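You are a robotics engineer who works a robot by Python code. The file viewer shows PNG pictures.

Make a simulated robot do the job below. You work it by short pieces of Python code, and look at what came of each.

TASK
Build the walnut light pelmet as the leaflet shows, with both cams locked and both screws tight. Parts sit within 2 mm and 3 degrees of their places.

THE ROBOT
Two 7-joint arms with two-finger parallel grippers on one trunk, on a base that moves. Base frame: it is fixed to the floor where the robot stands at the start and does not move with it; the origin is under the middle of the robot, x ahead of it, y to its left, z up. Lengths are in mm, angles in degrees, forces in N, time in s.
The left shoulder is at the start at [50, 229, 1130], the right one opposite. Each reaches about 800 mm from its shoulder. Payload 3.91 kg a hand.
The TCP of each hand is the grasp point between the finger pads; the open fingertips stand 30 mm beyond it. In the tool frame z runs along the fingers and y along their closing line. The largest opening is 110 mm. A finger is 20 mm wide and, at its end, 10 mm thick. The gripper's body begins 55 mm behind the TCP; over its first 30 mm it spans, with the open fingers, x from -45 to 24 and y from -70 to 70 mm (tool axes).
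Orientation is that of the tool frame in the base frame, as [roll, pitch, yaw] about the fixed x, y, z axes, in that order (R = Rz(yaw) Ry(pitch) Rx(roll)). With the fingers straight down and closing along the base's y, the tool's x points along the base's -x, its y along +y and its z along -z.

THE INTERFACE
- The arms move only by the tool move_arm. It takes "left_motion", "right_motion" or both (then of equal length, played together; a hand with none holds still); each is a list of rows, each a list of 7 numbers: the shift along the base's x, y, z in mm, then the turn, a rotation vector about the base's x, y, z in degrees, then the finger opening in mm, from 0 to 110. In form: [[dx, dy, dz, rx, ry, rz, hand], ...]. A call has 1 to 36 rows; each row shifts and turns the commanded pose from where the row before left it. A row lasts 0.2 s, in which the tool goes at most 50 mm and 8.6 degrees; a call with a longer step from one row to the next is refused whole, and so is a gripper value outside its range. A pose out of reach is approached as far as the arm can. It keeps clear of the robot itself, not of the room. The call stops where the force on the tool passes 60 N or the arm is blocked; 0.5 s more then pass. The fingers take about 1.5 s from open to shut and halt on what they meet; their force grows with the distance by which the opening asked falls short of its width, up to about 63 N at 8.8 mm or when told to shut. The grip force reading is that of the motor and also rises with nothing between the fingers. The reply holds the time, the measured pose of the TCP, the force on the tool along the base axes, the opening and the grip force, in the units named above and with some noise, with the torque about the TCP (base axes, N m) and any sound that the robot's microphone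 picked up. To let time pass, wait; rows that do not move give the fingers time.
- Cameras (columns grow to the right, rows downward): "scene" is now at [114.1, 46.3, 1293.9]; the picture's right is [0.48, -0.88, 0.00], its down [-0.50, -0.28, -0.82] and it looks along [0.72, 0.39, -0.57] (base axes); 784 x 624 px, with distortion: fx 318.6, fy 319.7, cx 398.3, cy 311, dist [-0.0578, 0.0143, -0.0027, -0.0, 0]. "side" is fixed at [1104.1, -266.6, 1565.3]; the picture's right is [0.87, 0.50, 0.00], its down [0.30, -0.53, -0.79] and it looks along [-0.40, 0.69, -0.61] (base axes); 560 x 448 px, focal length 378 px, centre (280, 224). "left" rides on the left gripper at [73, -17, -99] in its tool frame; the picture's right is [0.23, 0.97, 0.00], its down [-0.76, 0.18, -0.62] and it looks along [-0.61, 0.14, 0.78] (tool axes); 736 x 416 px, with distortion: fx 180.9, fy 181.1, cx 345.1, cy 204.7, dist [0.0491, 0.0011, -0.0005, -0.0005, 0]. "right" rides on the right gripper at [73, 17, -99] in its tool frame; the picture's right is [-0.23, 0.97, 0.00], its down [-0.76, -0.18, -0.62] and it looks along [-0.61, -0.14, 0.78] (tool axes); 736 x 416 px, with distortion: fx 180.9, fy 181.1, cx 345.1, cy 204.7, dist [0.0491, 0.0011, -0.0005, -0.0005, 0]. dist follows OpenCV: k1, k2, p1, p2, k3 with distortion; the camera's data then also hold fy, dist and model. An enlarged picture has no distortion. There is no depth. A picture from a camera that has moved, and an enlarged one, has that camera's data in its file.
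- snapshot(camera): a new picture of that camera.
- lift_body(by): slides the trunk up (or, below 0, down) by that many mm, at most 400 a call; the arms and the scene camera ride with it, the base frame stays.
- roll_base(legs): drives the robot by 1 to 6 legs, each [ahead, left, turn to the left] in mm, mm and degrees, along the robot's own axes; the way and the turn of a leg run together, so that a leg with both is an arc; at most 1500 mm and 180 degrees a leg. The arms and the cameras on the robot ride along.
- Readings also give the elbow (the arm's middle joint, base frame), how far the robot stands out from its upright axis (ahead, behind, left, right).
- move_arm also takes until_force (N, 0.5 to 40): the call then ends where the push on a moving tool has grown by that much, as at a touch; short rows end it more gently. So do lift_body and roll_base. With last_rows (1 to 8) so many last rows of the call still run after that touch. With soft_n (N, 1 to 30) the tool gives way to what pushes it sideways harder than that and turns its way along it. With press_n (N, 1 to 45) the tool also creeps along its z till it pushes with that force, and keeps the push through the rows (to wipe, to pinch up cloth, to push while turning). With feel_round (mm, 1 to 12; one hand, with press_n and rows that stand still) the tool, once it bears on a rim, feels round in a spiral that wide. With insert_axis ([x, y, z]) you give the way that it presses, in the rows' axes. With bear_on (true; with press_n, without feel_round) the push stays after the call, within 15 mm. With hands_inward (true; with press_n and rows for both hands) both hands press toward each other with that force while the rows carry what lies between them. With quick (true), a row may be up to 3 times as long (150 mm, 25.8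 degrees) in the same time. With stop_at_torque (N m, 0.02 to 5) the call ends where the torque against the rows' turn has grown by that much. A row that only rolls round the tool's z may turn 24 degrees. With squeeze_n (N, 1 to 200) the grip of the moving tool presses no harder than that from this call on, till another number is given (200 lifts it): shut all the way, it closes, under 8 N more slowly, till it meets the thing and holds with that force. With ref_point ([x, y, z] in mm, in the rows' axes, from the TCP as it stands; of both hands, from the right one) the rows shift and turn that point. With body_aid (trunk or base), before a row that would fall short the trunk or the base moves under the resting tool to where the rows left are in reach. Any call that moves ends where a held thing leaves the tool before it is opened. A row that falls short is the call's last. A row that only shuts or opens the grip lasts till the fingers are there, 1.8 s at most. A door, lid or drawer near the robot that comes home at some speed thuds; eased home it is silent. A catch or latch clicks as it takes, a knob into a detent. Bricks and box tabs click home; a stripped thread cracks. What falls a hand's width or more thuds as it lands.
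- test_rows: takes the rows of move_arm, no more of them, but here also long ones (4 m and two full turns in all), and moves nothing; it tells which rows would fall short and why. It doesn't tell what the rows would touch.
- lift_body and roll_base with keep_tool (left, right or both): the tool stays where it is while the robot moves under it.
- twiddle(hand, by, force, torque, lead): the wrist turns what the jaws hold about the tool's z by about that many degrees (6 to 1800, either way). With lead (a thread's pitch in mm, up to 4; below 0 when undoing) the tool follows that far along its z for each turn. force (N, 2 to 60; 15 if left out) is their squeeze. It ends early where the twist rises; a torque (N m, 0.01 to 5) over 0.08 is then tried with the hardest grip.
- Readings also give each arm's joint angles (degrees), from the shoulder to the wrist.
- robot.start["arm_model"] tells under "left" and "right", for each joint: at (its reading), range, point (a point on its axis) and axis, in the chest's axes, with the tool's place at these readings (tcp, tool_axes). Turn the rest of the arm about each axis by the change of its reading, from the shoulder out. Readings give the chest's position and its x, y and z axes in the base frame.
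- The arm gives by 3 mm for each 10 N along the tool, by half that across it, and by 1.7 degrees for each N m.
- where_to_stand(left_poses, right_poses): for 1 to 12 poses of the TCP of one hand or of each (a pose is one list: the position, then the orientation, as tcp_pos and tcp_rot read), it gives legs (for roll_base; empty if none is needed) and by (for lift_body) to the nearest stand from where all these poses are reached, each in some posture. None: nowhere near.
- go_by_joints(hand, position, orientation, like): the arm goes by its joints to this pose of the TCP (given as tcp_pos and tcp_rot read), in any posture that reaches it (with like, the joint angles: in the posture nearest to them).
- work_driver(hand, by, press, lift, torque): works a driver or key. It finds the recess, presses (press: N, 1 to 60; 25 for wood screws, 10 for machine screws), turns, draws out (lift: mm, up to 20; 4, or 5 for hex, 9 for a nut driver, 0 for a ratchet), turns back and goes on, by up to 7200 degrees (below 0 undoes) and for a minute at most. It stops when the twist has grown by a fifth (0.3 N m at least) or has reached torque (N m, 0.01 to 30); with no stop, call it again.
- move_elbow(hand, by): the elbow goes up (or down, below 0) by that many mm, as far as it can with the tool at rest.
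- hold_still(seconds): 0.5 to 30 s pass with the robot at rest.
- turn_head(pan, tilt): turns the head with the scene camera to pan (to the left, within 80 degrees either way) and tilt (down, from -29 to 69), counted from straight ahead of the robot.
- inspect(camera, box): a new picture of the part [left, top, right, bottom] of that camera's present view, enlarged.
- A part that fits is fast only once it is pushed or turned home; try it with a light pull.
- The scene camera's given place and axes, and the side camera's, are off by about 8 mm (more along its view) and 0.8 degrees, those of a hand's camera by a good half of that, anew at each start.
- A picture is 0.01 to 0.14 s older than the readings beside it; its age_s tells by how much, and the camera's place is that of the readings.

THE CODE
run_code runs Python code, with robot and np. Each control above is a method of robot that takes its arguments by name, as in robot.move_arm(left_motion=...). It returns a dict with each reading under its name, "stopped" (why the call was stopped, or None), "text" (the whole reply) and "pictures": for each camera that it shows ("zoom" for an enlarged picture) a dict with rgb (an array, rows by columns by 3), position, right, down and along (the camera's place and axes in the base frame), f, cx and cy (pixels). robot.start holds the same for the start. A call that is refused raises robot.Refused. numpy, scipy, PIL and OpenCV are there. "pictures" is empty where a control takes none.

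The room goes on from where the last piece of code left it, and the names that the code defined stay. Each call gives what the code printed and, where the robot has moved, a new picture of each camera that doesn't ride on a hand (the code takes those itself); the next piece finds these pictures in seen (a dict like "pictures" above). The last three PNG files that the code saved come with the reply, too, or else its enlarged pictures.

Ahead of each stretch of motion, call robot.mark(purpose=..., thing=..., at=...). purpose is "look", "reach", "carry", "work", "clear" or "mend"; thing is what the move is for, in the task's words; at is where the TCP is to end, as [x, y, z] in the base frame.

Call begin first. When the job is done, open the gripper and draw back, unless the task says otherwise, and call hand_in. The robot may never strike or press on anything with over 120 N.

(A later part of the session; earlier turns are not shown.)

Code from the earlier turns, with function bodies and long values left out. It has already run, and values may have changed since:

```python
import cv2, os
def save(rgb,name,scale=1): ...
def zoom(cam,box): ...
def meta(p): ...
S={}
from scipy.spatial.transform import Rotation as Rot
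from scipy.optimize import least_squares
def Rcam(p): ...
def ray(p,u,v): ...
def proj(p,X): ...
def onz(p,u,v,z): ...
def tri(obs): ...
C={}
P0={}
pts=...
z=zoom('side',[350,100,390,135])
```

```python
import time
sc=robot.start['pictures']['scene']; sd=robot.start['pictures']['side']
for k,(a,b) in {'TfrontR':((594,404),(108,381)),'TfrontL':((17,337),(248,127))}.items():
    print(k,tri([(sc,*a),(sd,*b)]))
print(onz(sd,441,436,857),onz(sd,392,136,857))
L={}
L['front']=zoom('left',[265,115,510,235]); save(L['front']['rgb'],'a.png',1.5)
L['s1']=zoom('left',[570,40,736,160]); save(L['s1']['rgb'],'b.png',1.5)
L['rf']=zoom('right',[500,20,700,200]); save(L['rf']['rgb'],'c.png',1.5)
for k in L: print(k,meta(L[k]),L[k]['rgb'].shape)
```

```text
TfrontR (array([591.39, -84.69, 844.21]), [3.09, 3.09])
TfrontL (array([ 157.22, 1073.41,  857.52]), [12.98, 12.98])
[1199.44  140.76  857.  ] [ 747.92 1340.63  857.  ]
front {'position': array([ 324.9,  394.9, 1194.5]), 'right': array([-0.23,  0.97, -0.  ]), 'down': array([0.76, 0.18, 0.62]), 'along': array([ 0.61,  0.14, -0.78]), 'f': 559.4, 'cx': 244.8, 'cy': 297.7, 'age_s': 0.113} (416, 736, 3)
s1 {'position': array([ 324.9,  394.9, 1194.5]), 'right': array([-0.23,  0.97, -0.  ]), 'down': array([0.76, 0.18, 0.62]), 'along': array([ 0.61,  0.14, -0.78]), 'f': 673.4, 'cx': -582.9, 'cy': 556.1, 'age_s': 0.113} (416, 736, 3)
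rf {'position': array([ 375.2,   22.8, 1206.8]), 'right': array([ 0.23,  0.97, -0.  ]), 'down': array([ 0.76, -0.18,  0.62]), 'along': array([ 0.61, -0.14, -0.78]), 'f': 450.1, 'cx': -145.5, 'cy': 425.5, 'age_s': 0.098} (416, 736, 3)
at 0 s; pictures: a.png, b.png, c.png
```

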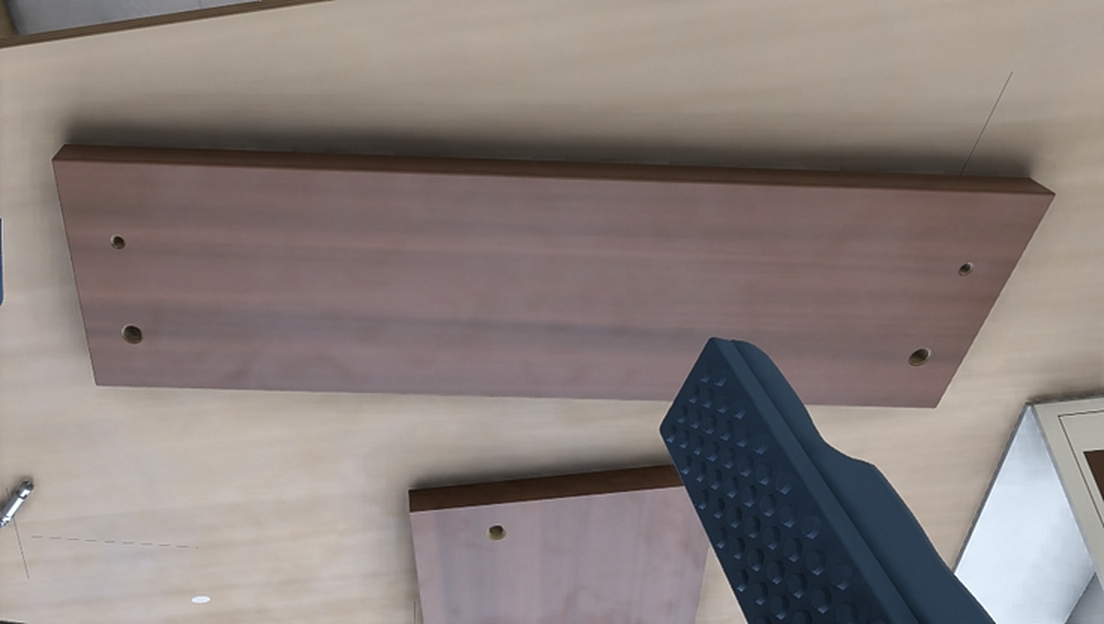

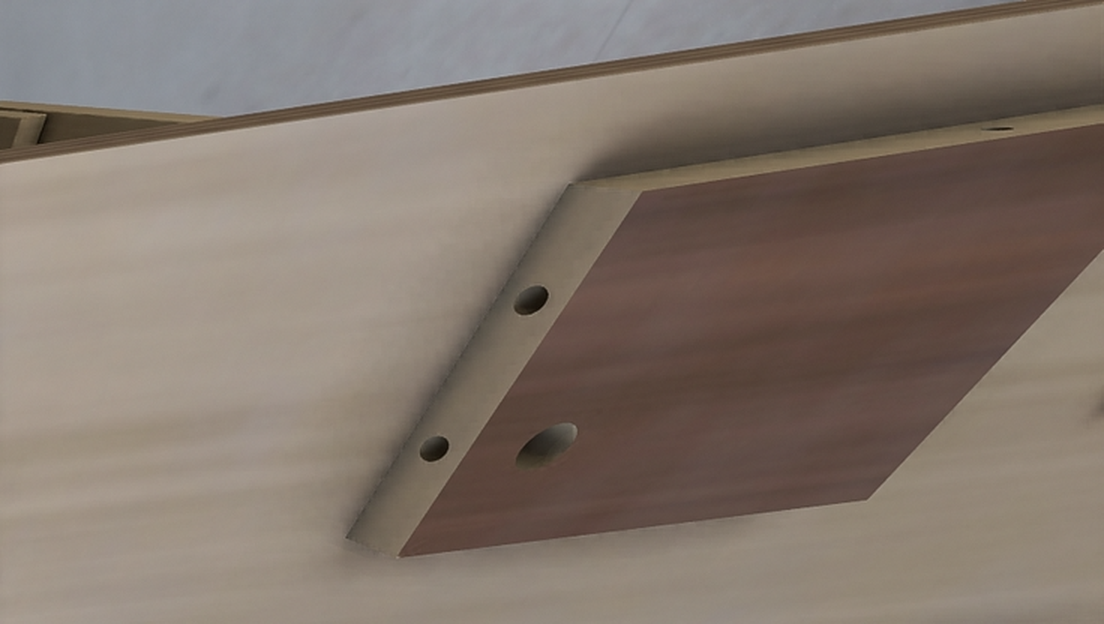

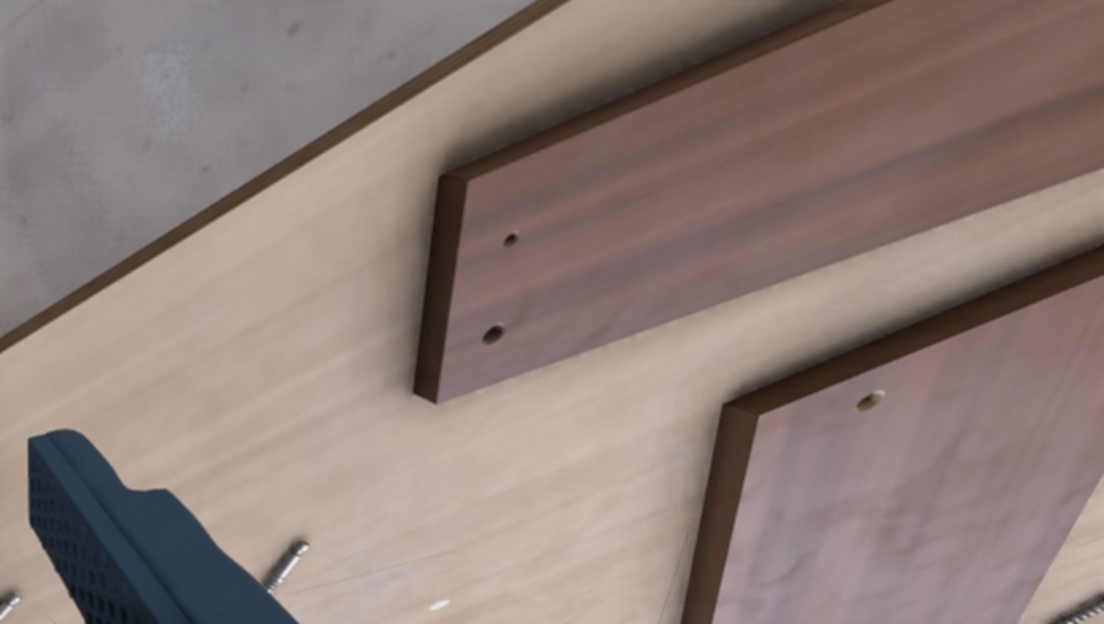

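```python
OBS=[]  # (cam, meta, u, v, point, sigma_px)
def add(cam,p,d,scale=1,sig=1.0):
    m=meta(p)
    for k,(u,v) in d.items(): OBS.append((cam,m,u/scale,v/scale,k,sig))
add('scene',C['front'],{'A':(44,336),'B':(164,244),'C':(734,360),'D':(667,481),'Ll':(161,271),'Ls':(111,310),'Rl':(683,381),'Rs':(653,430),'tA':(326,227),'tB':(554,246),'tC':(679,11),'tD':(512,2),'th1':(497,224),'th2':(626,17),'cam1':(292,184),'spotA':(334,133),'spotB':(670,112),'spotC':(769,227),'leafFR':(107,242),'leafBR':(242,115)})
add('side',S['front'],{'A':(333,32),'B':(467,55),'C':(232,402),'D':(68,364),'Ll':(420,62),'Ls':(364,52),'Rl':(202,370),'Rs':(134,353),'Fd':(365,216)})
add('side',S['mid'],{'tA':(50,64),'tB':(17,172),'tC':(525,225),'tD':(509,106),'th1':(51,142),'th2':(493,186),'cam1':(124,42),'spotA':(230,53),'spotB':(303,241),'spotC':(79,311),'spotD':(199,353)})
add('scene',C['left'],{'s1':(141,392),'s2':(371,243),'s3':(654,268),'s4':(454,422),'scam':(544,308),'sb':(605,329),'sd':(523,394),'dw3':(164,286),'sp':(251,418)})
add('side',S['farl'],{'s1':(143,106),'s2':(273,114),'s3':(241,196),'s4':(100,187),'scam':(201,178),'sb':(196,204),'sd':(138,200),'dw3':(260,82),'leafFR':(335,302)})
add('scene',C['hw'],{'r1':(442,164),'r2':(448,58),'r3':(627,70),'r4':(643,180),'spotC':(96,316),'spotD':(174,229),'dw1':(81,161),'dw2':(274,121),'sc1h':(246,224),'sc1t':(325,206),'b1h':(215,447),'b1t':(281,418),'b2h':(604,574),'b2t':(687,552)})
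add('side',S['side2'],{'r1':(146,92),'r2':(710,182),'r3':(736,561),'r4':(111,451),'rp':(300,507)},1.5)
add('side',S['hw1'],{'spotD':(112,177),'dw1':(258,95),'dw2':(411,282),'sc1h':(111,231),'sc1t':(174,313)})
add('side',S['hw2'],{'b1h':(379,80),'b1t':(422,134),'b2h':(128,357),'b2t':(142,435)})
add('left',L['front'],{'D':(53,159),'A':(1055,194),'B':(936,407),'C':(96,385),'Rs':(118,242),'Rl':(132,334),'Ls':(966,269),'Ll':(919,357),'tB':(411,512),'th1':(497,533),'spotC':(201,600)},1.5)
add('left',L['s1'],{'s4':(642,191),'s3':(399,557),'s2':(868,499),'scam':(547,446),'sd':(531,300),'sb':(434,449),'sp':(997,129)},1.5)
add('right',L['rf'],{'D':(469,180),'C':(437,403),'Rs':(511,239),'Rl':(494,334),'tB':(758,414),'th1':(871,401),'spotC':(439,605)},1.5)
ZL={k:'top' for k in ['A','B','C','D','Ll','Ls','Rl','Rs','tA','tB','tC','tD','th1','th2','s1','s2','s3','s4','scam','r1','r2','r3','r4']}
ZL.update({k:'mid' for k in ['sb','sd','sp','rp','Fd']}); ZL.update({k:'tab' for k in ['spotA','spotB','spotC','spotD']})
CAMS=['scene','side','left','right']
CAL={c:np.zeros(6) for c in CAMS}
def corr(cam,p,cal=None):
    cal=CAL[cam] if cal is None else cal
    R=Rcam(p); q=dict(p); q['position']=np.array(p['position'])+R@cal[:3]
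    R2=R@Rot.from_rotvec(np.radians(cal[3:])).as_matrix(); q['right'],q['down'],q['along']=R2.T; return q
PRI={'scene':(6,0.6),'side':(6,0.6),'left':(3,0.35),'right':(3,0.35)}
def bundle(verbose=True):
    names=sorted({o[4] for o in OBS}); idx={n:i for i,n in enumerate(names)}
    X0=[]
    for n in names:
        ob=[(corr(o[0],o[1]),o[2],o[3]) for o in OBS if o[4]==n]
        X0.append(tri(ob)[0] if len(ob)>1 else onz(*ob[0],866))
    x0=np.r_[np.concatenate([CAL[c] for c in CAMS]),857,16,np.ravel(X0)]
    groups={}
    for o in OBS: groups.setdefault(id(o[1]),[]).append(o)
    def res(x):
        cal={c:x[6*i:6*i+6] for i,c in enumerate(CAMS)}; zt,th=x[24:26]; X=x[26:].reshape(-1,3); r=[]
        for g in groups.values():
            q=corr(g[0][0],g[0][1],cal[g[0][0]])
            uv=proj(q,X[[idx[o[4]] for o in g]])
            r.append(((uv-np.array([[o[2],o[3]] for o in g]))/np.array([[o[5]] for o in g])).ravel())
        for c in CAMS: r.append(np.r_[cal[c][:3]/PRI[c][0],cal[c][3:]/PRI[c][1]])
        r.append(np.array([(X[idx[n],2]-zt-th*{'top':1,'mid':.5,'tab':0}[l])/0.05 for n,l in ZL.items() if n in idx]))
        return np.concatenate(r)
    s=least_squares(res,x0,loss='soft_l1',f_scale=2)
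    cal={c:s.x[6*i:6*i+6] for i,c in enumerate(CAMS)}; X={n:s.x[26+3*i:29+3*i] for n,i in idx.items()}
    cov=np.linalg.inv(s.jac.T@s.jac); sg=np.sqrt(np.diag(cov))
    if verbose:
        print('rms',np.sqrt(np.mean(s.fun**2)),'zt,th',s.x[24:26],sg[24:26])
        for i,c in enumerate(CAMS): print(c,cal[c],sg[6*i:6*i+6])
        k=0
        for g in groups.values():
            for o in g:
                e=s.fun[k:k+2];k+=2
                if np.linalg.norm(e)>2.2: print('  big',o[0],o[4],e)
    return cal,X,s.x[24],s.x[25]
cal,PX,ZT,TH=bundle()
for k,v in PX.items(): print(k,v)
d=lambda a,b: round(float(np.linalg.norm(PX[a]-PX[b])),1)
print('front',d('A','B'),d('C','D'),d('B','C'),d('A','D'),d('Ll','Ls'),d('Rl','Rs'),d('Ll','Rl'),d('Ls','Rs'))
print('top',d('tA','tB'),d('tC','tD'),d('tB','tC'),d('tA','tD'),d('th1','th2'))
print('s1',d('s1','s2'),d('s3','s4'),d('s2','s3'),d('s1','s4'),d('sb','sd'))
print('s2',d('r1','r4'),d('r2','r3'),d('r1','r2'),d('r3','r4'))
print('hw',d('sc1h','sc1t'),d('b1h','b1t'),d('b2h','b2t'))
```

```text
code9:46: RuntimeWarning: invalid value encountered in sqrt
  cov=np.linalg.inv(s.jac.T@s.jac); sg=np.sqrt(np.diag(cov))
rms 0.46876541698925006 zt,th [845.26  17.47] [3.62 0.36]
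scene [ -0.12   2.21 -21.16  -0.56  -0.83  -0.39] [2.55 2.6  3.65 0.09 0.18 0.12]
side [-7.54 -2.05 -2.07 -0.43 -0.2  -0.02] [4.57 3.34 5.25 0.08 0.18 0.14]
left [-1.15 -0.47  7.    0.23  0.36 -0.04] [2.61 2.28 3.1  0.17 0.16 0.17]
right [ 3.01  1.52 -1.55 -0.12 -0.14  0.09] [2.49 2.44 2.62 0.24 0.21 0.24]
A [389.99 694.14 862.73]
B [493.21 715.7  862.73]
C [572.31 324.36 862.73]
D [469.17 303.47 862.73]
Fd [532.33 522.05 854.  ]
Ll [469.95 689.77 862.73]
Ls [426.64 681.34 862.73]
Rl [540.81 338.8  862.73]
Rs [497.7  330.29 862.74]
b1h [657.43 288.   848.99]
b1t [691.64 271.37 848.71]
b2h [657.84 115.55 848.36]
b2t [686.31  89.71 849.43]
cam1 [597.13 710.04 856.81]
dw1 [863.65 472.11 849.22]
dw2 [963.93 398.15 849.19]
dw3 [ 254.71 1050.88  849.49]
leafBR [1270.21 1698.6   363.06]
leafFR [488.62 774.62 847.37]
r1 [935.54 285.67 862.73]
r2 [1069.82  330.79  862.73]
r3 [1104.29  229.87  862.73]
r4 [969.75 184.47 862.73]
rp [1012.32  198.56  854.  ]
s1 [212.01 940.31 862.73]
s2 [311.42 979.97 862.73]
s3 [363.2  849.01 862.73]
s4 [263.95 809.14 862.73]
sb [331.93 835.79 854.  ]
sc1h [842.42 359.74 850.34]
sc1t [884.55 332.41 848.63]
scam [322.73 858.37 862.73]
sd [290.73 819.41 854.  ]
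sp [228.56 898.95 854.  ]
spotA [683.33 758.87 845.26]
spotB [844.1  544.9  845.26]
spotC [731.04 388.76 845.26]
spotD [826.71 394.2  845.26]
tA [560.6  637.07 862.73]
tB [616.83 488.3  862.73]
tC [991.   628.94 862.73]
tD [935.1  779.19 862.73]
th1 [620.34 538.28 862.73]
th2 [955.63 663.85 862.73]
front 105.4 105.2 399.3 398.6 44.1 43.9 358.0 358.2
top 159.0 160.3 399.7 400.6 358.0
s1 107.0 107.0 140.8 141.1 44.3
s2 106.8 106.6 141.7 142.0
hw 50.2 38.0 38.5
at 0 s; pictures: none, as the robot has not moved
```

```python
OBS[:]=[o for o in OBS if o[4]!='leafBR']
CAL.update(cal)
scC=corr('scene',sc); sdC=corr('side',sd)
a=onz(scC,594,404,ZT); b=onz(scC,17,337,ZT); print(a,b,onz(sdC,108,381,ZT),onz(sdC,248,127,ZT),onz(sdC,441,436,ZT),onz(sdC,392,136,ZT))
q=corr('side',S['farl']); print('TL',onz(q,166,34,ZT))
q=corr('side',S['far']); print('TBL',onz(q,411,193,ZT))
TFR=onz(sdC,108,381,ZT); TFL=onz(corr('side',S['farl']),166,34,ZT)
ev=(TFL-TFR); print(np.linalg.norm(ev)); ev/=np.linalg.norm(ev); eu=np.cross(ev,[0,0,1.]); print(eu,ev,np.degrees(np.arctan2(eu[1],eu[0])))
def T(X): X=np.asarray(X,float)-TFR; return np.array([X@eu,X@ev,X[2]])
for k,v in PX.items(): print(k,T(v))
print('BR',T(onz(sdC,441,436,ZT)),'BL',T(onz(q,411,193,ZT)),'robot',T([0,0,ZT]))
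for n,uv in {'rackFR':(232,392),'rackBR':(321,396),'cam2':(355,272),'leafBR':(126,406),'leafBL':(149,181),'sc2':None}.items():
    if uv: print(n,T(onz(q,*uv,ZT+(3 if n=='cam2' else 0))))
qm=corr('side',S['mid']); print('sc2',T(onz(qm,378,61,ZT+5)),T(onz(qm,411,90,ZT+3.5)))
zz=zoom('scene',[215,195,300,275]); save(zz['rgb'],'a.png')
zz2=zoom('side',[270,62,363,137]); save(zz2['rgb'],'b.png')
zz3=zoom('side',[340,100,400,185]); save(zz3['rgb'],'c.png',1.5)
```

```text
[576.72 -91.38 845.26] [ 121.96 1077.04  845.26] [587.44 -92.87 845.26] [ 127.32 1094.65  845.26] [1195.09  138.31  845.26] [ 737.58 1334.34  845.26]
TL [ 125.26 1100.76  845.26]
TBL [ 740.35 1336.84  845.26]
1279.9777798840335
[ 0.93  0.36 -0.  ] [-0.36  0.93  0.  ] 21.166504065570678
A [100.04 805.2   17.47]
B [204.09 788.04  17.46]
C [136.54 394.54  17.47]
D [ 32.82 412.3   17.46]
Fd [170.65 593.33   8.73]
Ll [173.03 772.26  17.47]
Ls [129.6  780.04  17.47]
Rl [112.39 419.38  17.47]
Rs [ 69.11 427.01  17.47]
b1h [202.8  329.9    3.72]
b1t [228.69 302.04   3.44]
b2h [140.91 168.94   3.1 ]
b2t [158.13 134.56   4.17]
cam1 [298.95 745.24  11.55]
dw1 [461.58 427.13   3.96]
dw2 [528.39 321.95   3.93]
dw3 [ 102.7  1186.72    4.22]
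leafBR [1283.58 1424.07 -482.21]
leafFR [221.09 844.64   2.11]
r1 [461.3  227.3   17.47]
r2 [602.81 220.89  17.47]
r3 [598.52 114.34  17.47]
r4 [456.66 120.59  17.47]
rp [501.45 118.35   8.73]
s1 [  22.96 1099.03   17.47]
s2 [ 129.98 1100.12   17.47]
s3 [130.99 959.3   17.47]
s4 [ 24.03 957.96  17.47]
sb [ 97.06 958.27   8.73]
sc1h [401.21 330.     5.08]
sc1t [430.62 289.3    3.37]
scam [ 96.62 982.64  17.47]
sd [ 52.71 957.86   8.73]
sp [  23.46 1054.49    8.73]
spotA [396.97 759.65   0.  ]
spotB [469.63 502.07   0.  ]
spotC [307.82 397.28  -0.  ]
spotD [399.  367.8  -0. ]
tA [238.54 690.38  17.47]
tB [237.26 531.35  17.47]
tC [636.96 527.39  17.47]
tD [639.09 687.69  17.47]
th1 [258.58 576.69  17.47]
th2 [616.58 572.72  17.47]
BR [650.13  -3.83   0.  ] BL [ 658.84 1278.04    0.  ] robot [-514.27  298.71    0.  ]
rackFR [493.12 884.47   0.  ]
rackBR [561.78 889.11   0.  ]
cam2 [ 597.74 1099.93    3.  ]
leafBR [412.11 850.56   0.  ]
leafBL [ 413.4  1266.89    0.  ]
sc2 [531.58 760.35   5.  ] [559.94 719.97   3.5 ]
at 0 s; pictures: a.png, b.png, c.png
```

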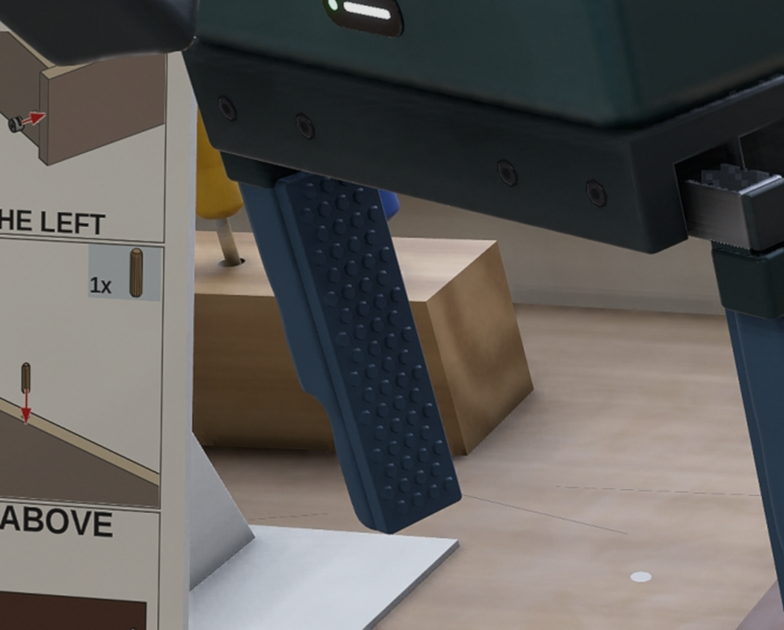

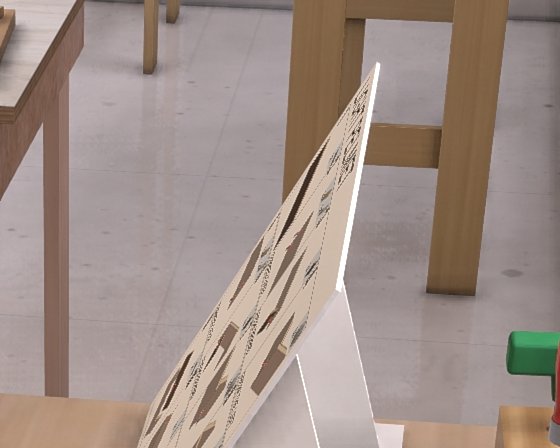

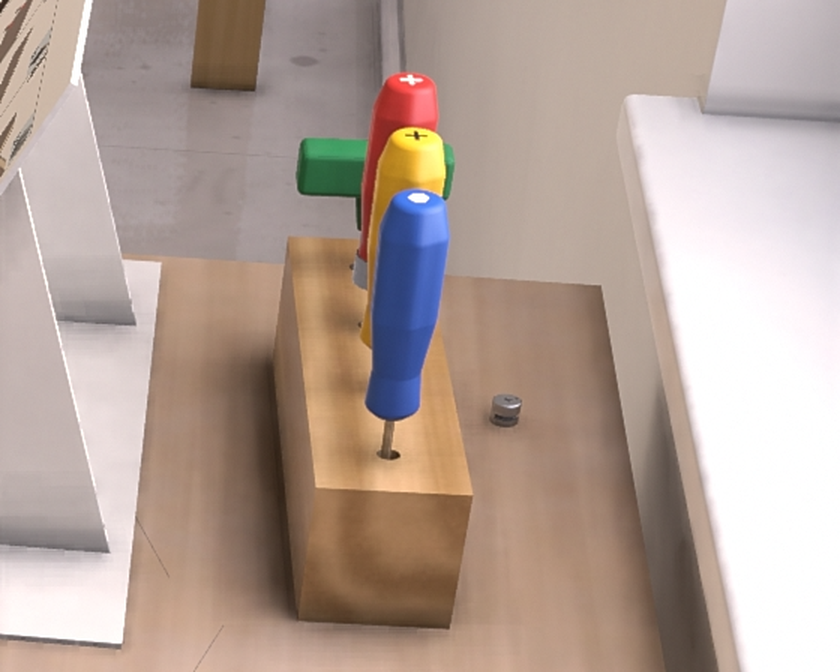

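```python
def W(u,v,z): return TFR+eu*u+ev*v+np.array([0,0,z])
def onu(p,px,py,u):
    o,dd=ray(p,px,py); return o+dd*(u-(o-TFR)@eu)/(dd@eu)
def onv(p,px,py,v):
    o,dd=ray(p,px,py); return o+dd*(v-(o-TFR)@ev)/(dd@ev)
print('floor corner',T(onz(scC,708,424,0)),T(onz(scC,600,413,0)),T(onz(scC,783,505,0)))
q=corr('side',zz2); print('leaf top R',T(onv(q,340,286,846)),'leaf top L',T(onv(q,378,64,1268)))
print('leaf top scene',T(onv(scC,100,178,1268)))
q=corr('side',zz3)
print('rack top',T(onv(q,316/1.5,488/1.5,886)),T(onv(q,472/1.5,495/1.5,886)))
h=T(onv(q,316/1.5,488/1.5,886))[2]
print('rack top far',T(onz(q,288/1.5,238/1.5,ZT+h)),'hole blue',T(onz(q,388/1.5,455/1.5,ZT+h)))
ub=T(onz(q,388/1.5,455/1.5,ZT+h))
print('blue top',T(onv(q,419/1.5,198/1.5,ub[1])))
hb=T(onv(q,419/1.5,198/1.5,ub[1]))[2]
print('yellow top',T(onz(q,416/1.5,135/1.5,ZT+hb)),'red',T(onz(q,411/1.5,79/1.5,ZT+hb)))
qs=corr('scene',zz); print('yellow hole',T(onz(qs,231,262,ZT+h)),'rack corners',T(onz(qs,428,301,ZT+h)),T(onz(qs,496,241,ZT+h)))
print('sill',tri([(sdC,397,113),(scC,212,219)]))
for zs in (0,50,100,150): print(zs,T(onz(sdC,397,113,ZT+zs)),T(onz(sdC,490,440,ZT+zs)),T(onz(scC,400,216,ZT+zs)))
print('stool leg',T(onz(sdC,345,110,0)),T(onz(sdC,322,104,0)),'other table legs',T(onz(sdC,101,165,0)),T(onz(sdC,135,135,0)),'mat',T(onz(sdC,180,165,0)),T(onz(sdC,114,162,0)))
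print('feet',T(onz(sdC,70,445,0)),T(onz(sdC,120,388,0)),onz(sdC,70,445,0),onz(sdC,120,388,0),'table legs',T(onz(scC,487,532,0)))
z=zoom('scene',[270,276,286,289]); save(z['rgb'],'a.png',0.7)
z=zoom('scene',[490,330,514,346]); save(z['rgb'],'b.png',0.7)
z=zoom('side',[290,186,306,199]); save(z['rgb'],'c.png')
```

```text
floor corner [  667.73 -1054.37  -845.26] [ 673.44 -546.07 -845.26] [  307.79 -1111.7   -845.26]
leaf top R [371.69 846.   266.24] leaf top L [ 372.04 1268.    262.34]
leaf top scene [ 374.45 1268.    261.82]
rack top [492.42 886.    67.25] [561.57 886.    69.5 ]
rack top far [ 478.11 1159.32   67.25] hole blue [525.32 923.12  67.25]
blue top [521.72 923.12 192.08]
yellow top [522.33 994.68 192.08] red [ 521.83 1063.47  192.08]
yellow hole [527.87 992.06  67.25] rack corners [498.11 884.98  67.25] [567.63 889.58  67.25]
sill (array([ 759.03, 1243.35,  938.94]), [44.23, 44.23])
0 [ 699.77 1555.32    0.  ] [735.77   2.91   0.  ] [904.88 485.86   0.  ]
50 [ 679.85 1423.54   50.  ] [713.36 -21.51  50.  ] [761.69 465.44  50.  ]
100 [ 659.92 1291.75  100.  ] [690.94 -45.93 100.  ] [618.5  445.02 100.  ]
150 [ 640.   1159.96  150.  ] [668.53 -70.35 150.  ] [475.31 424.6  150.  ]
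stool leg [ 476.24 3784.45 -845.26] [ 211.91 3928.83 -845.26] other table legs [-1539.56  2212.6   -845.26] [-1526.79  2817.65  -845.26] mat [-876.34 2316.33 -845.26] [-1456.74  2278.82  -845.26]
feet [-491.7   141.86 -845.26] [-413.23  387.5  -845.26] [  77.68 -138.12    0.  ] [ 62.17 119.29   0.  ] table legs [  73.53   47.49 -845.26]
at 0 s; pictures: a.png, b.png, c.png
```

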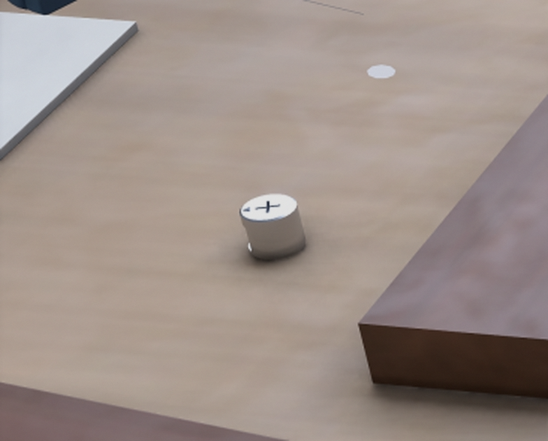

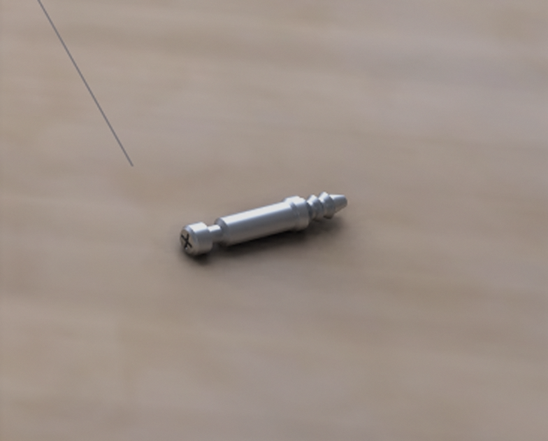

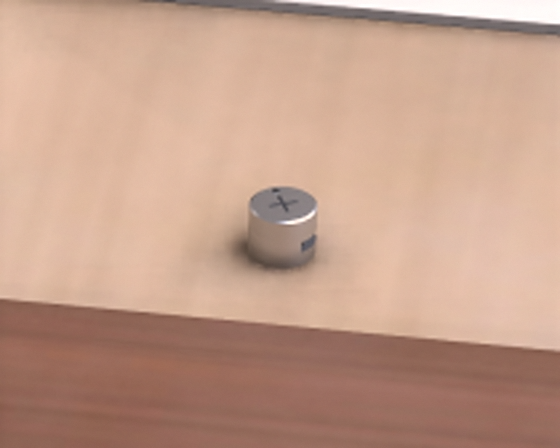

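```python
AM=robot.start['arm_model']
def rv(a): return Rot.from_rotvec(np.radians(a)).as_matrix()
def unit(a): a=np.asarray(a,float); return a/np.linalg.norm(a)
def Rrpy(r): return Rot.from_euler('xyz',r,degrees=True).as_matrix()
def rpy(R): return Rot.from_matrix(R).as_euler('xyz',degrees=True)
def rvec(R): return np.degrees(Rot.from_matrix(R).as_rotvec())
def rod(a,t):
    K=np.array([[0,-a[2],a[1]],[a[2],0,-a[0]],[-a[1],a[0],0]]); return np.eye(3)+np.sin(t)*K+(1-np.cos(t))*K@K
_M={h:dict(at=np.array(AM[h]['at']),pt=np.array(AM[h]['point']),ax=np.array([unit(a) for a in AM[h]['axis']]),rng=np.array(AM[h]['range']),tcp=np.array(AM[h]['tcp']),R=Rot.from_matrix(np.array(AM[h]['tool_axes']).T).as_matrix()) for h in ('left','right')}
def fk(h,q,full=False):
    m=_M[h];R=np.eye(3);t=np.zeros(3);P=[];A=[]
    for i in range(7):
        P.append(R@m['pt'][i]+t);A.append(R@m['ax'][i])
        Ri=rod(m['ax'][i],np.radians(q[i]-m['at'][i])); t=R@(m['pt'][i]-Ri@m['pt'][i])+t; R=R@Ri
    if full: return R@m['tcp']+t,R@m['R'],np.array(P),np.array(A)
    return R@m['tcp']+t,R@m['R']
def ik(h,p,R,q0,it=60,center=0.0):
    q=np.array(q0,float);rg=_M[h]['rng']
    for _ in range(it):
        pp,RR,P,A=fk(h,q,True)
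        e=np.r_[p-pp,200*Rot.from_matrix(R@RR.T).as_rotvec()]
        if np.linalg.norm(e)<0.05: break
        J=np.vstack([np.cross(A,pp-P).T,200*A.T])
        free=np.ones(7)
        for k in range(2):
            Jf=J*free
            dq=np.degrees(Jf.T@np.linalg.solve(Jf@Jf.T+25*np.eye(6),e))
            hit=((q<=rg[:,0]+1e-6)&(dq<0))|((q>=rg[:,1]-1e-6)&(dq>0))
            if not hit.any(): break
            free[hit]=0
        s=max(1,np.abs(dq).max()/20); q=np.clip(q+dq/s,rg[:,0],rg[:,1])
    return q,float(np.linalg.norm(e))
def margin(h,q): rg=_M[h]['rng']; return float(np.min(np.minimum(q-rg[:,0],rg[:,1]-q)))
UP=np.array([0,0,1.]); RT=np.array([eu,ev,UP]).T; HT=np.degrees(np.arctan2(eu[1],eu[0]))
def D(u,v,z=0): return RT@np.array([u,v,z],float)
def AZ(a): return D(np.cos(np.radians(a)),np.sin(np.radians(a)))
def frame(z,x):
    z=unit(z); x=np.asarray(x,float); x=unit(x-z*(x@z)); return np.array([x,np.cross(z,x),z]).T
def tilt(az,t,camup=True):
    "fingers lean t degrees from straight down, pointing toward azimuth az (table frame)"
    t=np.radians(t); z=AZ(az)*np.sin(t)-UP*np.cos(t); x=AZ(az)*np.cos(t)+UP*np.sin(t)
    return frame(z,x if camup else -x)
def chest(u,v,hd,z):
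    c=W(u,v,0); c[2]=z; return c,rv([0,0,HT+hd])
rng=np.random.default_rng(0)
def sols(h,p,R,ch,n=24):
    c,Rc=ch; pc=Rc.T@(p-c); Rr=Rc.T@R; rg=_M[h]['rng']; out=[]
    for i in range(n):
        q0=rg[:,0]+(rg[:,1]-rg[:,0])*(0.15+0.7*rng.random(7))
        q,e=ik(h,pc,Rr,q0,40)
        if e<0.5:
            el=Rc@fk(h,q,True)[2][3]+c
            out.append((margin(h,q),q,el))
    out.sort(key=lambda t:-t[0]); return out
ST=dict(robot.start)
def upd(r):
    for k,v in r.items():
        if k not in('pictures',): ST[k]=v
    return r
def pose(h): return np.array(ST[h+'_tcp_pos'],float),Rrpy(ST[h+'_tcp_rot'])
def chestnow(): return np.array(ST['chest position'],float),np.array(ST['chest axes'],float).T
for h in('left','right'):
    p,R=fk(h,ST[h+'_joint angles']); print(p+chestnow()[0],pose(h)[0])
print(T(pose('left')[0]),T(pose('right')[0]))
print(robot.where_to_stand(right_poses=[list(W(462,427,30))+list(rpy(tilt(0,45)))])['text'])
print(robot.where_to_stand(left_poses=[list(W(525,993,170))+list(rpy(tilt(180,0)))]))
print(robot.where_to_stand(left_poses=[list(W(598,1100,35))+list(rpy(tilt(0,0)))]))
```

```text
[ 397.11  410.14 1094.83] [ 397.7  409.8 1095.2]
[ 448.51    6.46 1108.34] [ 450.4    6.6 1107.5]
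[  4.57 537.26 249.94] [-91.88 142.24 262.24]
legs: [[225.0, 300.0, 0.0], [0.0, 0.0, 30.0]]
by: 0.0
{'stopped': None, 'text': 'legs: [[75.0, 675.0, 0.0], [0.0, 0.0, -60.0]]\nby: 0.0', 'legs': [[75.0, 675.0, 0.0], [0.0, 0.0, -60.0]], 'by': 0.0, 'pictures': {}}
{'stopped': None, 'text': 'legs: [[75.0, 750.0, 0.0], [0.0, 0.0, -60.0]]\nby: -200.0', 'legs': [[75.0, 750.0, 0.0], [0.0, 0.0, -60.0]], 'by': -200.0, 'pictures': {}}
at 0 s; pictures: scene, side
```

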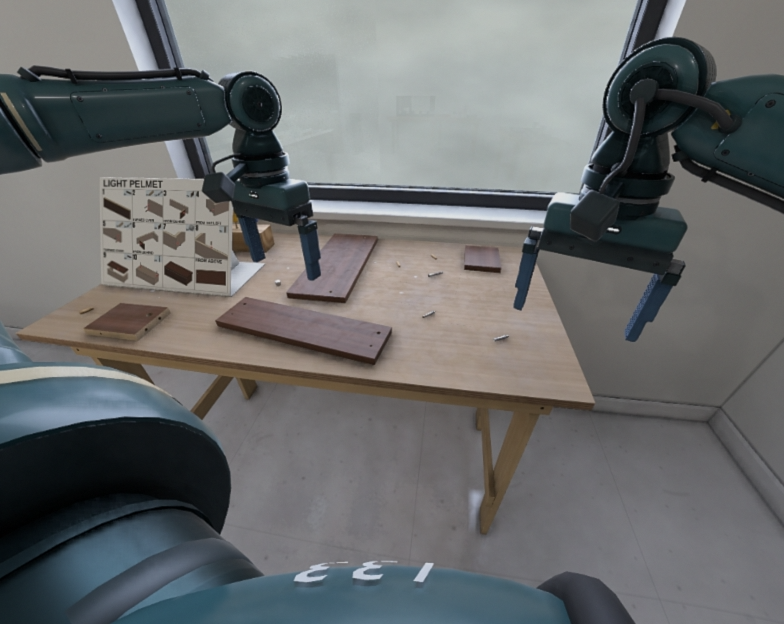

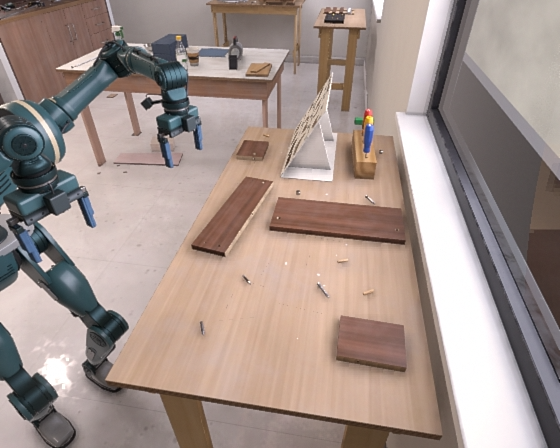

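```python
qh=corr('scene',C['hw']); q1=corr('side',S['hw1'])
for n,(a,b,c,e) in {'dw1':((87,173),(74,150),(229,99),(289,90)),'dw2':((287,131),(261,111),(383,292),(442,271))}.items():
    p1=T(onz(qh,*a,ZT+4));p2=T(onz(qh,*b,ZT+4));p3=T(onz(q1,*c,ZT+4));p4=T(onz(q1,*e,ZT+4))
    print(n,p1,p2,p3,p4,np.degrees(np.arctan2(*(p2-p1)[1::-1])),np.degrees(np.arctan2(*(p4-p3)[1::-1])),np.linalg.norm(p4-p3))
def show(h,tip,R,ch,n=3,label=''):
    p=tip-R[:,2]*30; s=sols(h,p,R,ch)
    print(label,h,len(s),'sols')
    for m,q,el in s[:n]: print('   m%.0f'%m,np.round(q),'elbow',np.round(T(el)))
for stand in [(-200,380,0,1130)]:
    ch=chest(*stand); print(stand)
    show('right',W(462,427,4),tilt(15,45,False),ch,label='dw pick cam down')
    show('right',W(112,419,30),tilt(90,45,True),ch,label='dw ins cam up')
    show('right',W(112,419,30),tilt(130,45,True),ch,label='dw ins cam up 130')
    show('right',W(69,427,30),tilt(0,0,False),ch,label='twiddle')
    show('left',W(215,316,1),tilt(133,0,True),ch,label='b1 pick')
    show('left',W(215,316,1),tilt(133,0,False),ch,label='b1 pick')
    show('right',W(540,170,3),tilt(0,55,True),ch,label='S2 pick')
    show('right',W(90,423,60),tilt(-100,35,False),ch,label='S2 place')
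r=robot.snapshot(camera='side'); print(r.keys(), r['text'])
```

```text
dw1 [448.28 422.02   4.  ] [475.03 433.39   4.  ] [448.38 421.94   4.  ] [475.55 432.32   4.  ] 23.038271101222964 20.903174677671487 29.083868881908003
dw2 [516.42 313.82   4.  ] [540.86 330.48   4.  ] [516.61 314.31   4.  ] [541.45 330.09   4.  ] 34.283800411680865 32.42492771106042 29.43014087997413
(-200, 380, 0, 1130)
dw pick cam down right 14 sols
   m28 [  83.    5. -104.   66.   46.  -49.   69.] elbow [157. 142. 242.]
   m23 [  75.    6.  -91.   66. -141.   54. -119.] elbow [150. 137. 206.]
   m14 [  66.    5.  -76.   66. -150.   59. -128.] elbow [136. 143. 165.]
dw ins cam up right 13 sols
   m16 [  18.   16.  -36.  128. -124.   92.  -27.] elbow [-40.  79.   3.]
   m16 [  70.   41.  -90.  128. -109.   44.   -3.] elbow [ 83. -36. 198.]
   m16 [  18.   15.  -35.  128. -124.   92.  -28.] elbow [-42.  81.   2.]
dw ins cam up 130 right 17 sols
   m39 [ 72.  30. -86. 105. 113. -65. 115.] elbow [115.  15. 197.]
   m39 [  87.   28. -105.  105.  -52.   53.  -73.] elbow [132.  21. 266.]
   m39 [ 71.  30. -86. 105. 113. -65. 115.] elbow [115.  15. 197.]
twiddle right 7 sols
   m27 [ 92.   5. -98. 117. -92.  82. -68.] elbow [160. 144. 292.]
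   m22 [ 114.   -1. -114.  117.  -77.   58.  -71.] elbow [136. 177. 403.]
   m7 [  67.    4.  -79.  117. -108.  108.  -73.] elbow [137. 147. 165.]
b1 pick left 8 sols
   m27 [ 83.   4. -94.  86.  84. -85.  36.] elbow [158. 610. 247.]
   m26 [  89.    3. -100.   86.   90.  -80.   36.] elbow [161. 607. 275.]
   m26 [  79.    4.  -89.   86. -101.   89. -145.] elbow [155. 611. 227.]
b1 pick left 6 sols
   m26 [  79.    4.  -89.   86. -100.   89.   35.] elbow [155. 611. 228.]
   m24 [  78.    4.  -87.   86. -102.   91.   35.] elbow [154. 610. 219.]
   m15 [  69.    3.  -77.   86. -113.  100.   32.] elbow [141. 604. 175.]
S2 pick right 20 sols
   m46 [  79.   30. -101.   66.   31.  -37. -106.] elbow [122.  13. 227.]
   m38 [  57.   26.  -58.   66.   21.  -46. -134.] elbow [ 94.  29. 136.]
   m34 [  54.   24.  -52.   66.   19.  -47. -138.] elbow [ 90.  37. 124.]
S2 place right 7 sols
   m5 [ 102.  -18. -108.   85.  -66.  104.   18.] elbow [135. 263. 337.]
   m3 [  92.  -16. -100.   85.  -74.  112.   21.] elbow [143. 253. 293.]
   m2 [  92.  -16. -100.   85.  -75.  113.   21.] elbow [143. 253. 293.]
dict_keys(['stopped', 'text', 'taken', 'pictures']) taken
at 0 s; pictures: none, as the robot has not moved
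```

```python
def base(): return np.array(ST['robot x, y, heading'],float)
def baseT():
    b=base(); t=T([b[0],b[1],ZT]); return np.array([t[0],t[1],(b[2]-HT+180)%360-180])
def leg(a,b):
    "leg from table pose a to table pose b (u,v,heading)"
    th=np.radians(b[2]-a[2]); c,s=np.cos(np.radians(a[2])),np.sin(np.radians(a[2]))
    d=np.array([[c,s],[-s,c]])@(np.array(b[:2],float)-np.array(a[:2],float))
    if abs(th)>1e-4:
        V=np.array([[np.sin(th),-(1-np.cos(th))],[1-np.cos(th),np.sin(th)]])/th; d=np.linalg.solve(V,d)
    return [float(d[0]),float(d[1]),float(np.degrees(th))]
def drive(*poses,**kw):
    a=baseT(); legs=[]
    for b in poses: legs.append(leg(a,b)); a=np.array(b,float)
    r=upd(robot.roll_base(legs=legs,**kw)); print('drive',np.round(legs),'->',baseT(),r['stopped']); return r
def mark(p,t,at): robot.mark(purpose=p,thing=t,at=[float(x) for x in at])
mark('reach','dowel',W(430,410,150))
r=drive((-200,460,0)); print(r['text'])
r=upd(robot.turn_head(pan=-10,tilt=52)); print(r['head pan, tilt'], list(r['pictures']))
```

```text
drive [[280. 217.  21.]] -> [-202.95  460.51    0.43] None
t: 2.6
left_tcp_pos: [450.7, 789.8, 1094.5]
left_tcp_rot: [-180.0, 0.0, -158.3]
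left_ft_force: [-0.7, -0.1, 1.0]
left_wrist_torque: [0.02, 0.03, -0.01]
left_opening: 110.0
left_finger_force: 0.0
left_joint angles: [-17.2, 117.4, 25.9, 100.3, 116.8, -91.4, 20.9]
left_elbow: [149.7, 767.8, 1270.1]
right_tcp_pos: [647.3, 434.2, 1108.4]
right_tcp_rot: [-180.0, 0.0, -158.5]
right_ft_force: [-0.4, -0.4, -0.3]
right_wrist_torque: [0.02, 0.0, 0.0]
right_opening: 110.2
right_finger_force: 0.1
right_joint angles: [103.8, 9.7, -77.4, 79.9, -78.7, 106.8, -106.7]
right_elbow: [651.0, 147.4, 1208.8]
trunk travel left (down, up): [-350.0, 153.0]
robot x, y, heading: [231.9, 263.3, 21.6]
stands out: [494.0, 295.0, 570.0, 327.0]
chest position: [231.4, 262.8, 1130.2]
chest axes: [[0.9301, 0.3672, 0.0005], [-0.3672, 0.9301, 0.0005], [-0.0003, -0.0007, 1.0]]
head pan, tilt: [28.6, 35.1]
[-10.0, 52.0] []
at 4 s; pictures: scene, side
```

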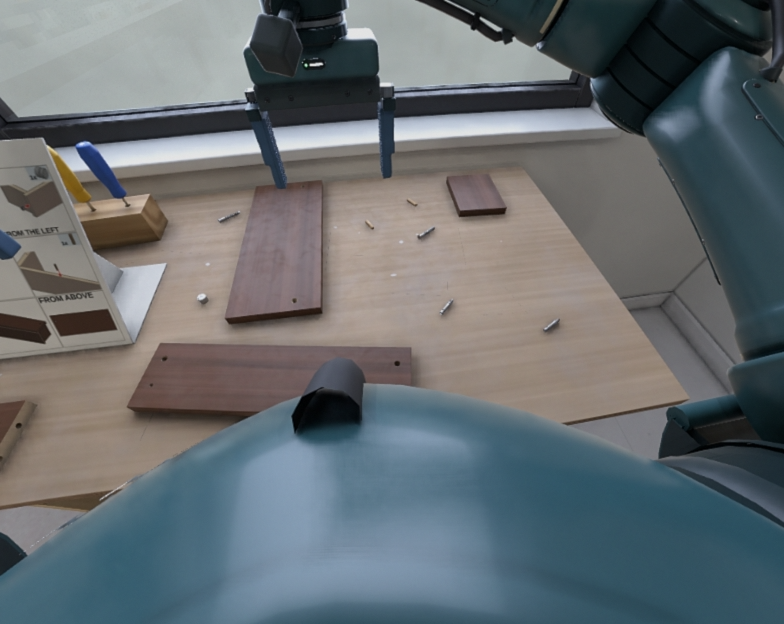

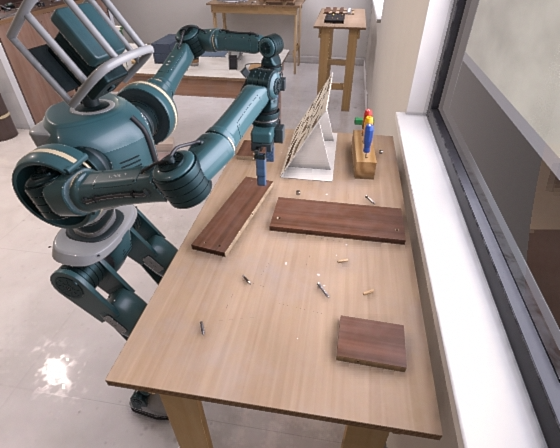

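```python
def snap(cam): return robot.snapshot(camera=cam)['pictures'][cam]
N={c:snap(c) for c in CAMS}
save(N['left']['rgb'],'a.png',1.5); save(N['right']['rgb'],'b.png',1.5)
for c in CAMS: print(c,meta(N[c])['position'],meta(N[c])['along'])
for h in ('left','right'):
    p,R=pose(h); print(h,R.T@(N[h]['position']-p),(R.T@Rcam(N[h])).T.round(3).tolist())
    r0=robot.start; p,R=np.array(r0[h+'_tcp_pos']),Rrpy(r0[h+'_tcp_rot']); pc=r0['pictures'][h]; print(h,R.T@(pc['position']-p),(R.T@Rcam(pc)).T.round(3).tolist())
z=zoom('side',[372,145,390,160]); save(z['rgb'],'c.png')
```

```text
scene [ 339.   290.7 1267.5] [ 0.6   0.12 -0.79]
side [1104.1 -266.6 1565.3] [-0.4   0.69 -0.61]
left [ 389.1  749.2 1193.3] [ 0.51  0.36 -0.78]
right [ 573.3  423.7 1206.7] [ 0.62  0.09 -0.78]
left [ 74.18 -14.93 -98.3 ] [[0.226, 0.974, -0.001], [-0.761, 0.176, -0.624], [-0.608, 0.142, 0.781]]
left [ 72.85 -14.47 -99.33] [[0.225, 0.974, 0.002], [-0.762, 0.178, -0.623], [-0.607, 0.139, 0.783]]
right [ 73.27  16.72 -98.5 ] [[-0.227, 0.974, -0.001], [-0.761, -0.178, -0.624], [-0.607, -0.141, 0.782]]
right [ 75.2  16.2 -99.3] [[-0.228, 0.974, 0.0], [-0.763, -0.178, -0.622], [-0.605, -0.142, 0.783]]
at 4 s; pictures: a.png, b.png, c.png
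```

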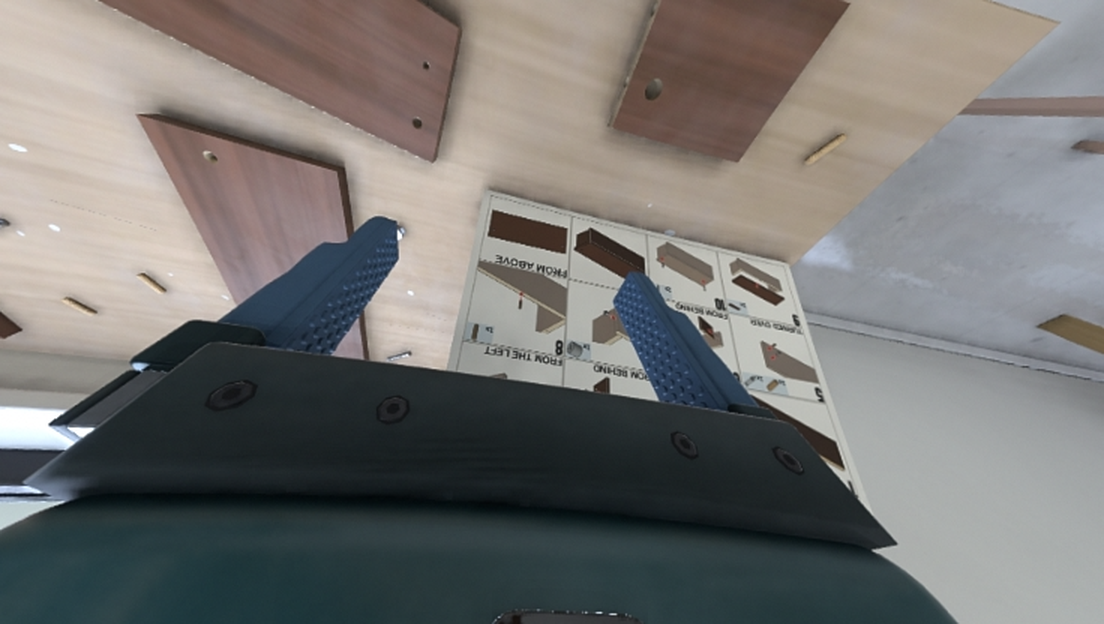

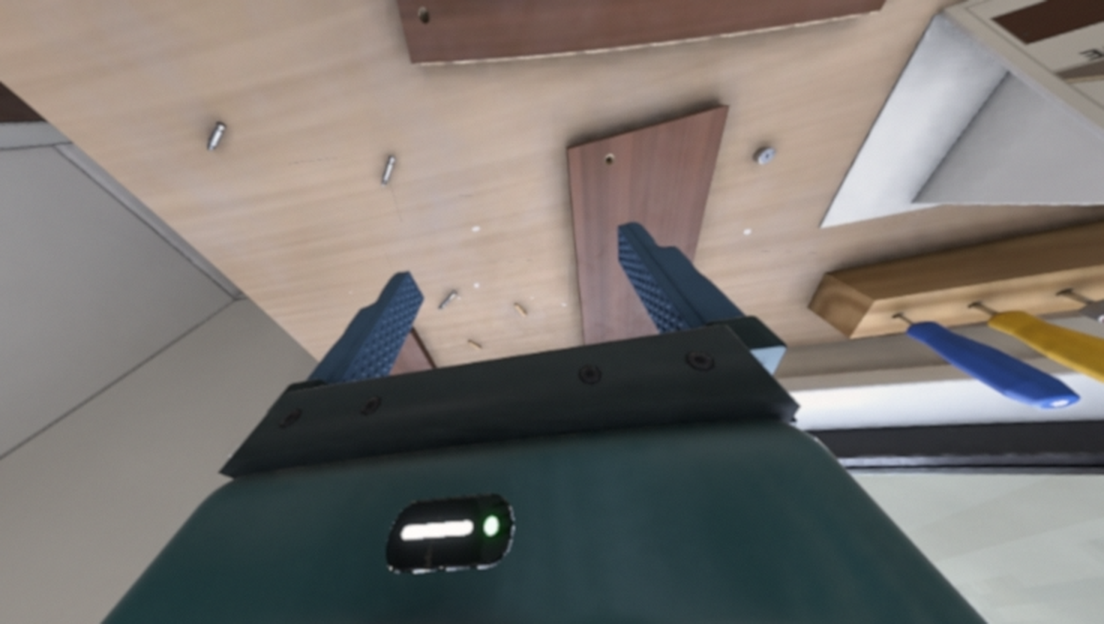

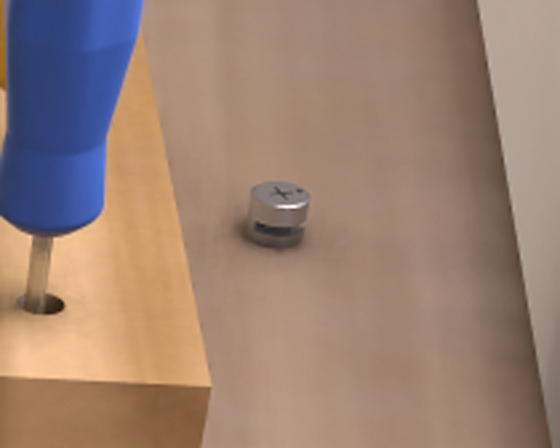

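```python
from scipy.ndimage import map_coordinates, gaussian_filter, gaussian_filter1d
def look(cam,X,ref=None,pad=6,minzoom=6):
    "enlarged picture round the 3D points X"
    ref=ref or snap(cam); uv=proj(corr(cam,ref),np.atleast_2d(X)); H,Wd=ref['rgb'].shape[:2]
    lo=uv.min(0)-pad; hi=uv.max(0)+pad; c=(lo+hi)/2; hw=np.maximum((hi-lo)/2,np.array([Wd,H])/minzoom/2)
    lo=np.clip(c-hw,0,[Wd-8,H-8]); hi=np.clip(c+hw,8,[Wd,H])
    z=zoom(cam,[lo[0],lo[1],hi[0],hi[1]]); z['cam']=cam; return z
def Q(z): return corr(z['cam'],z)
def edgepts(z,X0,X1,n=25,mm=2.0,trim=0.06,minc=4,q=None):
    q=q or Q(z); img=z.setdefault('_g',gaussian_filter(z['rgb'].astype(float),(0.8,0.8,0))); H,Wd=img.shape[:2]
    ts=np.linspace(trim,1-trim,n); Xs=X0+np.outer(ts,X1-X0); 
    if ((Xs-q['position'])@q['along']).min()<20: return np.zeros((0,2))
    uv=proj(q,Xs); t=unit(uv[-1]-uv[0]); nr=np.array([-t[1],t[0]]); out=[]
    for X,p in zip(Xs,uv):
        rr=max(3,mm*q['f']/((X-q['position'])@q['along'])); s=np.arange(-rr-1,rr+1.01,0.25)
        P=p+s[:,None,None]*nr+np.arange(-3,4)[None,:,None]*t
        if P.min()<1 or P[...,0].max()>Wd-2 or P[...,1].max()>H-2: continue
        pr=np.stack([map_coordinates(img[...,c],[P[...,1]-0.5,P[...,0]-0.5],order=1).mean(1) for c in range(3)],-1)
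        g=np.linalg.norm(gaussian_filter1d(pr,2,axis=0,order=1),axis=1)*4; i=int(np.argmax(g))
        if g[i]<minc or i<4 or i>len(s)-5: continue
        a,b,c=g[i-2],g[i],g[i+2]; out.append((p+nr*(s[i]+0.5*0.5*(a-c)/(a-2*b+c)),s[i],X@(X1-X0)))
    if len(out)<4: return np.zeros((0,2))
    pts=np.array([o[0] for o in out]); s=np.array([o[1] for o in out]); x=(pts-uv[0])@t; best=None
    for i in range(len(x)):
        for j in range(i+2,len(x)):
            e=np.abs(s-s[i]-(s[j]-s[i])*(x-x[i])/(x[j]-x[i]))<0.7
            if best is None or e.sum()>best.sum(): best=e
    return pts[best] if best.sum()>=max(4,0.3*len(x)) else np.zeros((0,2))
def lineres(q,X0,X1,pts):
    R=Rcam(q); nrm=np.cross((X0-q['position'])@R,(X1-q['position'])@R); nrm/=np.linalg.norm(nrm[:2])
    return ((pts[:,0]-q['cx'])*nrm[0]+(pts[:,1]-q['cy'])*nrm[1]+q['f']*nrm[2])
def draw(z,segs=(),pts=(),px=(),scale=1.5,q=None):
    q=q or Q(z); im=cv2.resize(np.ascontiguousarray(z['rgb']),None,fx=scale,fy=scale,interpolation=cv2.INTER_CUBIC)
    I=lambda p:(int(round((p[0]*scale-0.5)*16)),int(round((p[1]*scale-0.5)*16)))
    for a,b in segs:
        u=proj(q,np.array([a,b]))
        if np.abs(u).max()<2e4: cv2.line(im,I(u[0]),I(u[1]),(0,255,0),1,cv2.LINE_AA,4)
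    for X in pts:
        u=proj(q,X)
        if np.abs(u).max()<2e4: cv2.circle(im,I(u),24,(255,0,0),-1,cv2.LINE_AA,4)
    for u in px: cv2.circle(im,I(u),20,(0,255,255),-1,cv2.LINE_AA,4)
    return im
def sheet(ims,name,cols=2,w=None):
    h=max(i.shape[0] for i in ims);ww=max(i.shape[1] for i in ims);rows=(len(ims)+cols-1)//cols
    o=np.zeros((rows*h,cols*ww,3),np.uint8)
    for k,i in enumerate(ims): o[k//cols*h:k//cols*h+i.shape[0],k%cols*ww:k%cols*ww+i.shape[1]]=i
    save(o,name,1 if w is None else w/o.shape[1])
BD={'front':['A','B','C','D'],'top':['tA','tB','tC','tD'],'s1':['s1','s2','s3','s4'],'s2':['r1','r2','r3','r4']}
PICS=[]
for k,zp,cam,bs in [('front',C,'scene',['front','top']),('hw',C,'scene',['s2']),('left',C,'scene',['s1']),('front',S,'side',['front']),('mid',S,'side',['top']),('farl',S,'side',['s1']),('side2',S,'side',['s2']),('front',L,'left',['front','top']),('s1',L,'left',['s1']),('rf',L,'right',['front','top'])]:
    zp[k]['cam']=cam; PICS.append((zp[k],bs,cam+'0'))
cs=lambda b:np.array([PX[k] for k in BD[b]])
for cam,X,bs in [('scene',cs('front'),['front']),('scene',cs('top'),['top']),('scene',cs('s2'),['s2']),('left',cs('s1'),['s1']),('left',[PX['A'],PX['B'],PX['Fd']],['front']),('left',[PX['tA'],PX['tB'],PX['spotB']],['top']),('right',[PX['tA'],PX['tB'],PX['spotB'],PX['spotA']],['top']),('right',[PX['B'],PX['C'],PX['Rl']],['front'])]:
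    PICS.append((look(cam,X,N[cam],pad=12),bs,cam+'1'))
def getedges(mm=3):
    E=[];ims=[]
    for z,bs,g in PICS:
        px=[];segs=[]
        for b in bs:
            c=cs(b)
            for i in range(4):
                p=edgepts(z,c[i],c[(i+1)%4],mm=mm); segs.append((c[i],c[(i+1)%4]))
                if len(p): E.append((z,g,b,i,p)); px+=list(p)
        ims.append(draw(z,segs,px=px,scale=1))
    return E,ims
E,ims=getedges(); sheet(ims[10:14],'a.png'); sheet(ims[14:18],'b.png'); print(len(E))
```

```text
72
at 4 s; pictures: a.png, b.png
```

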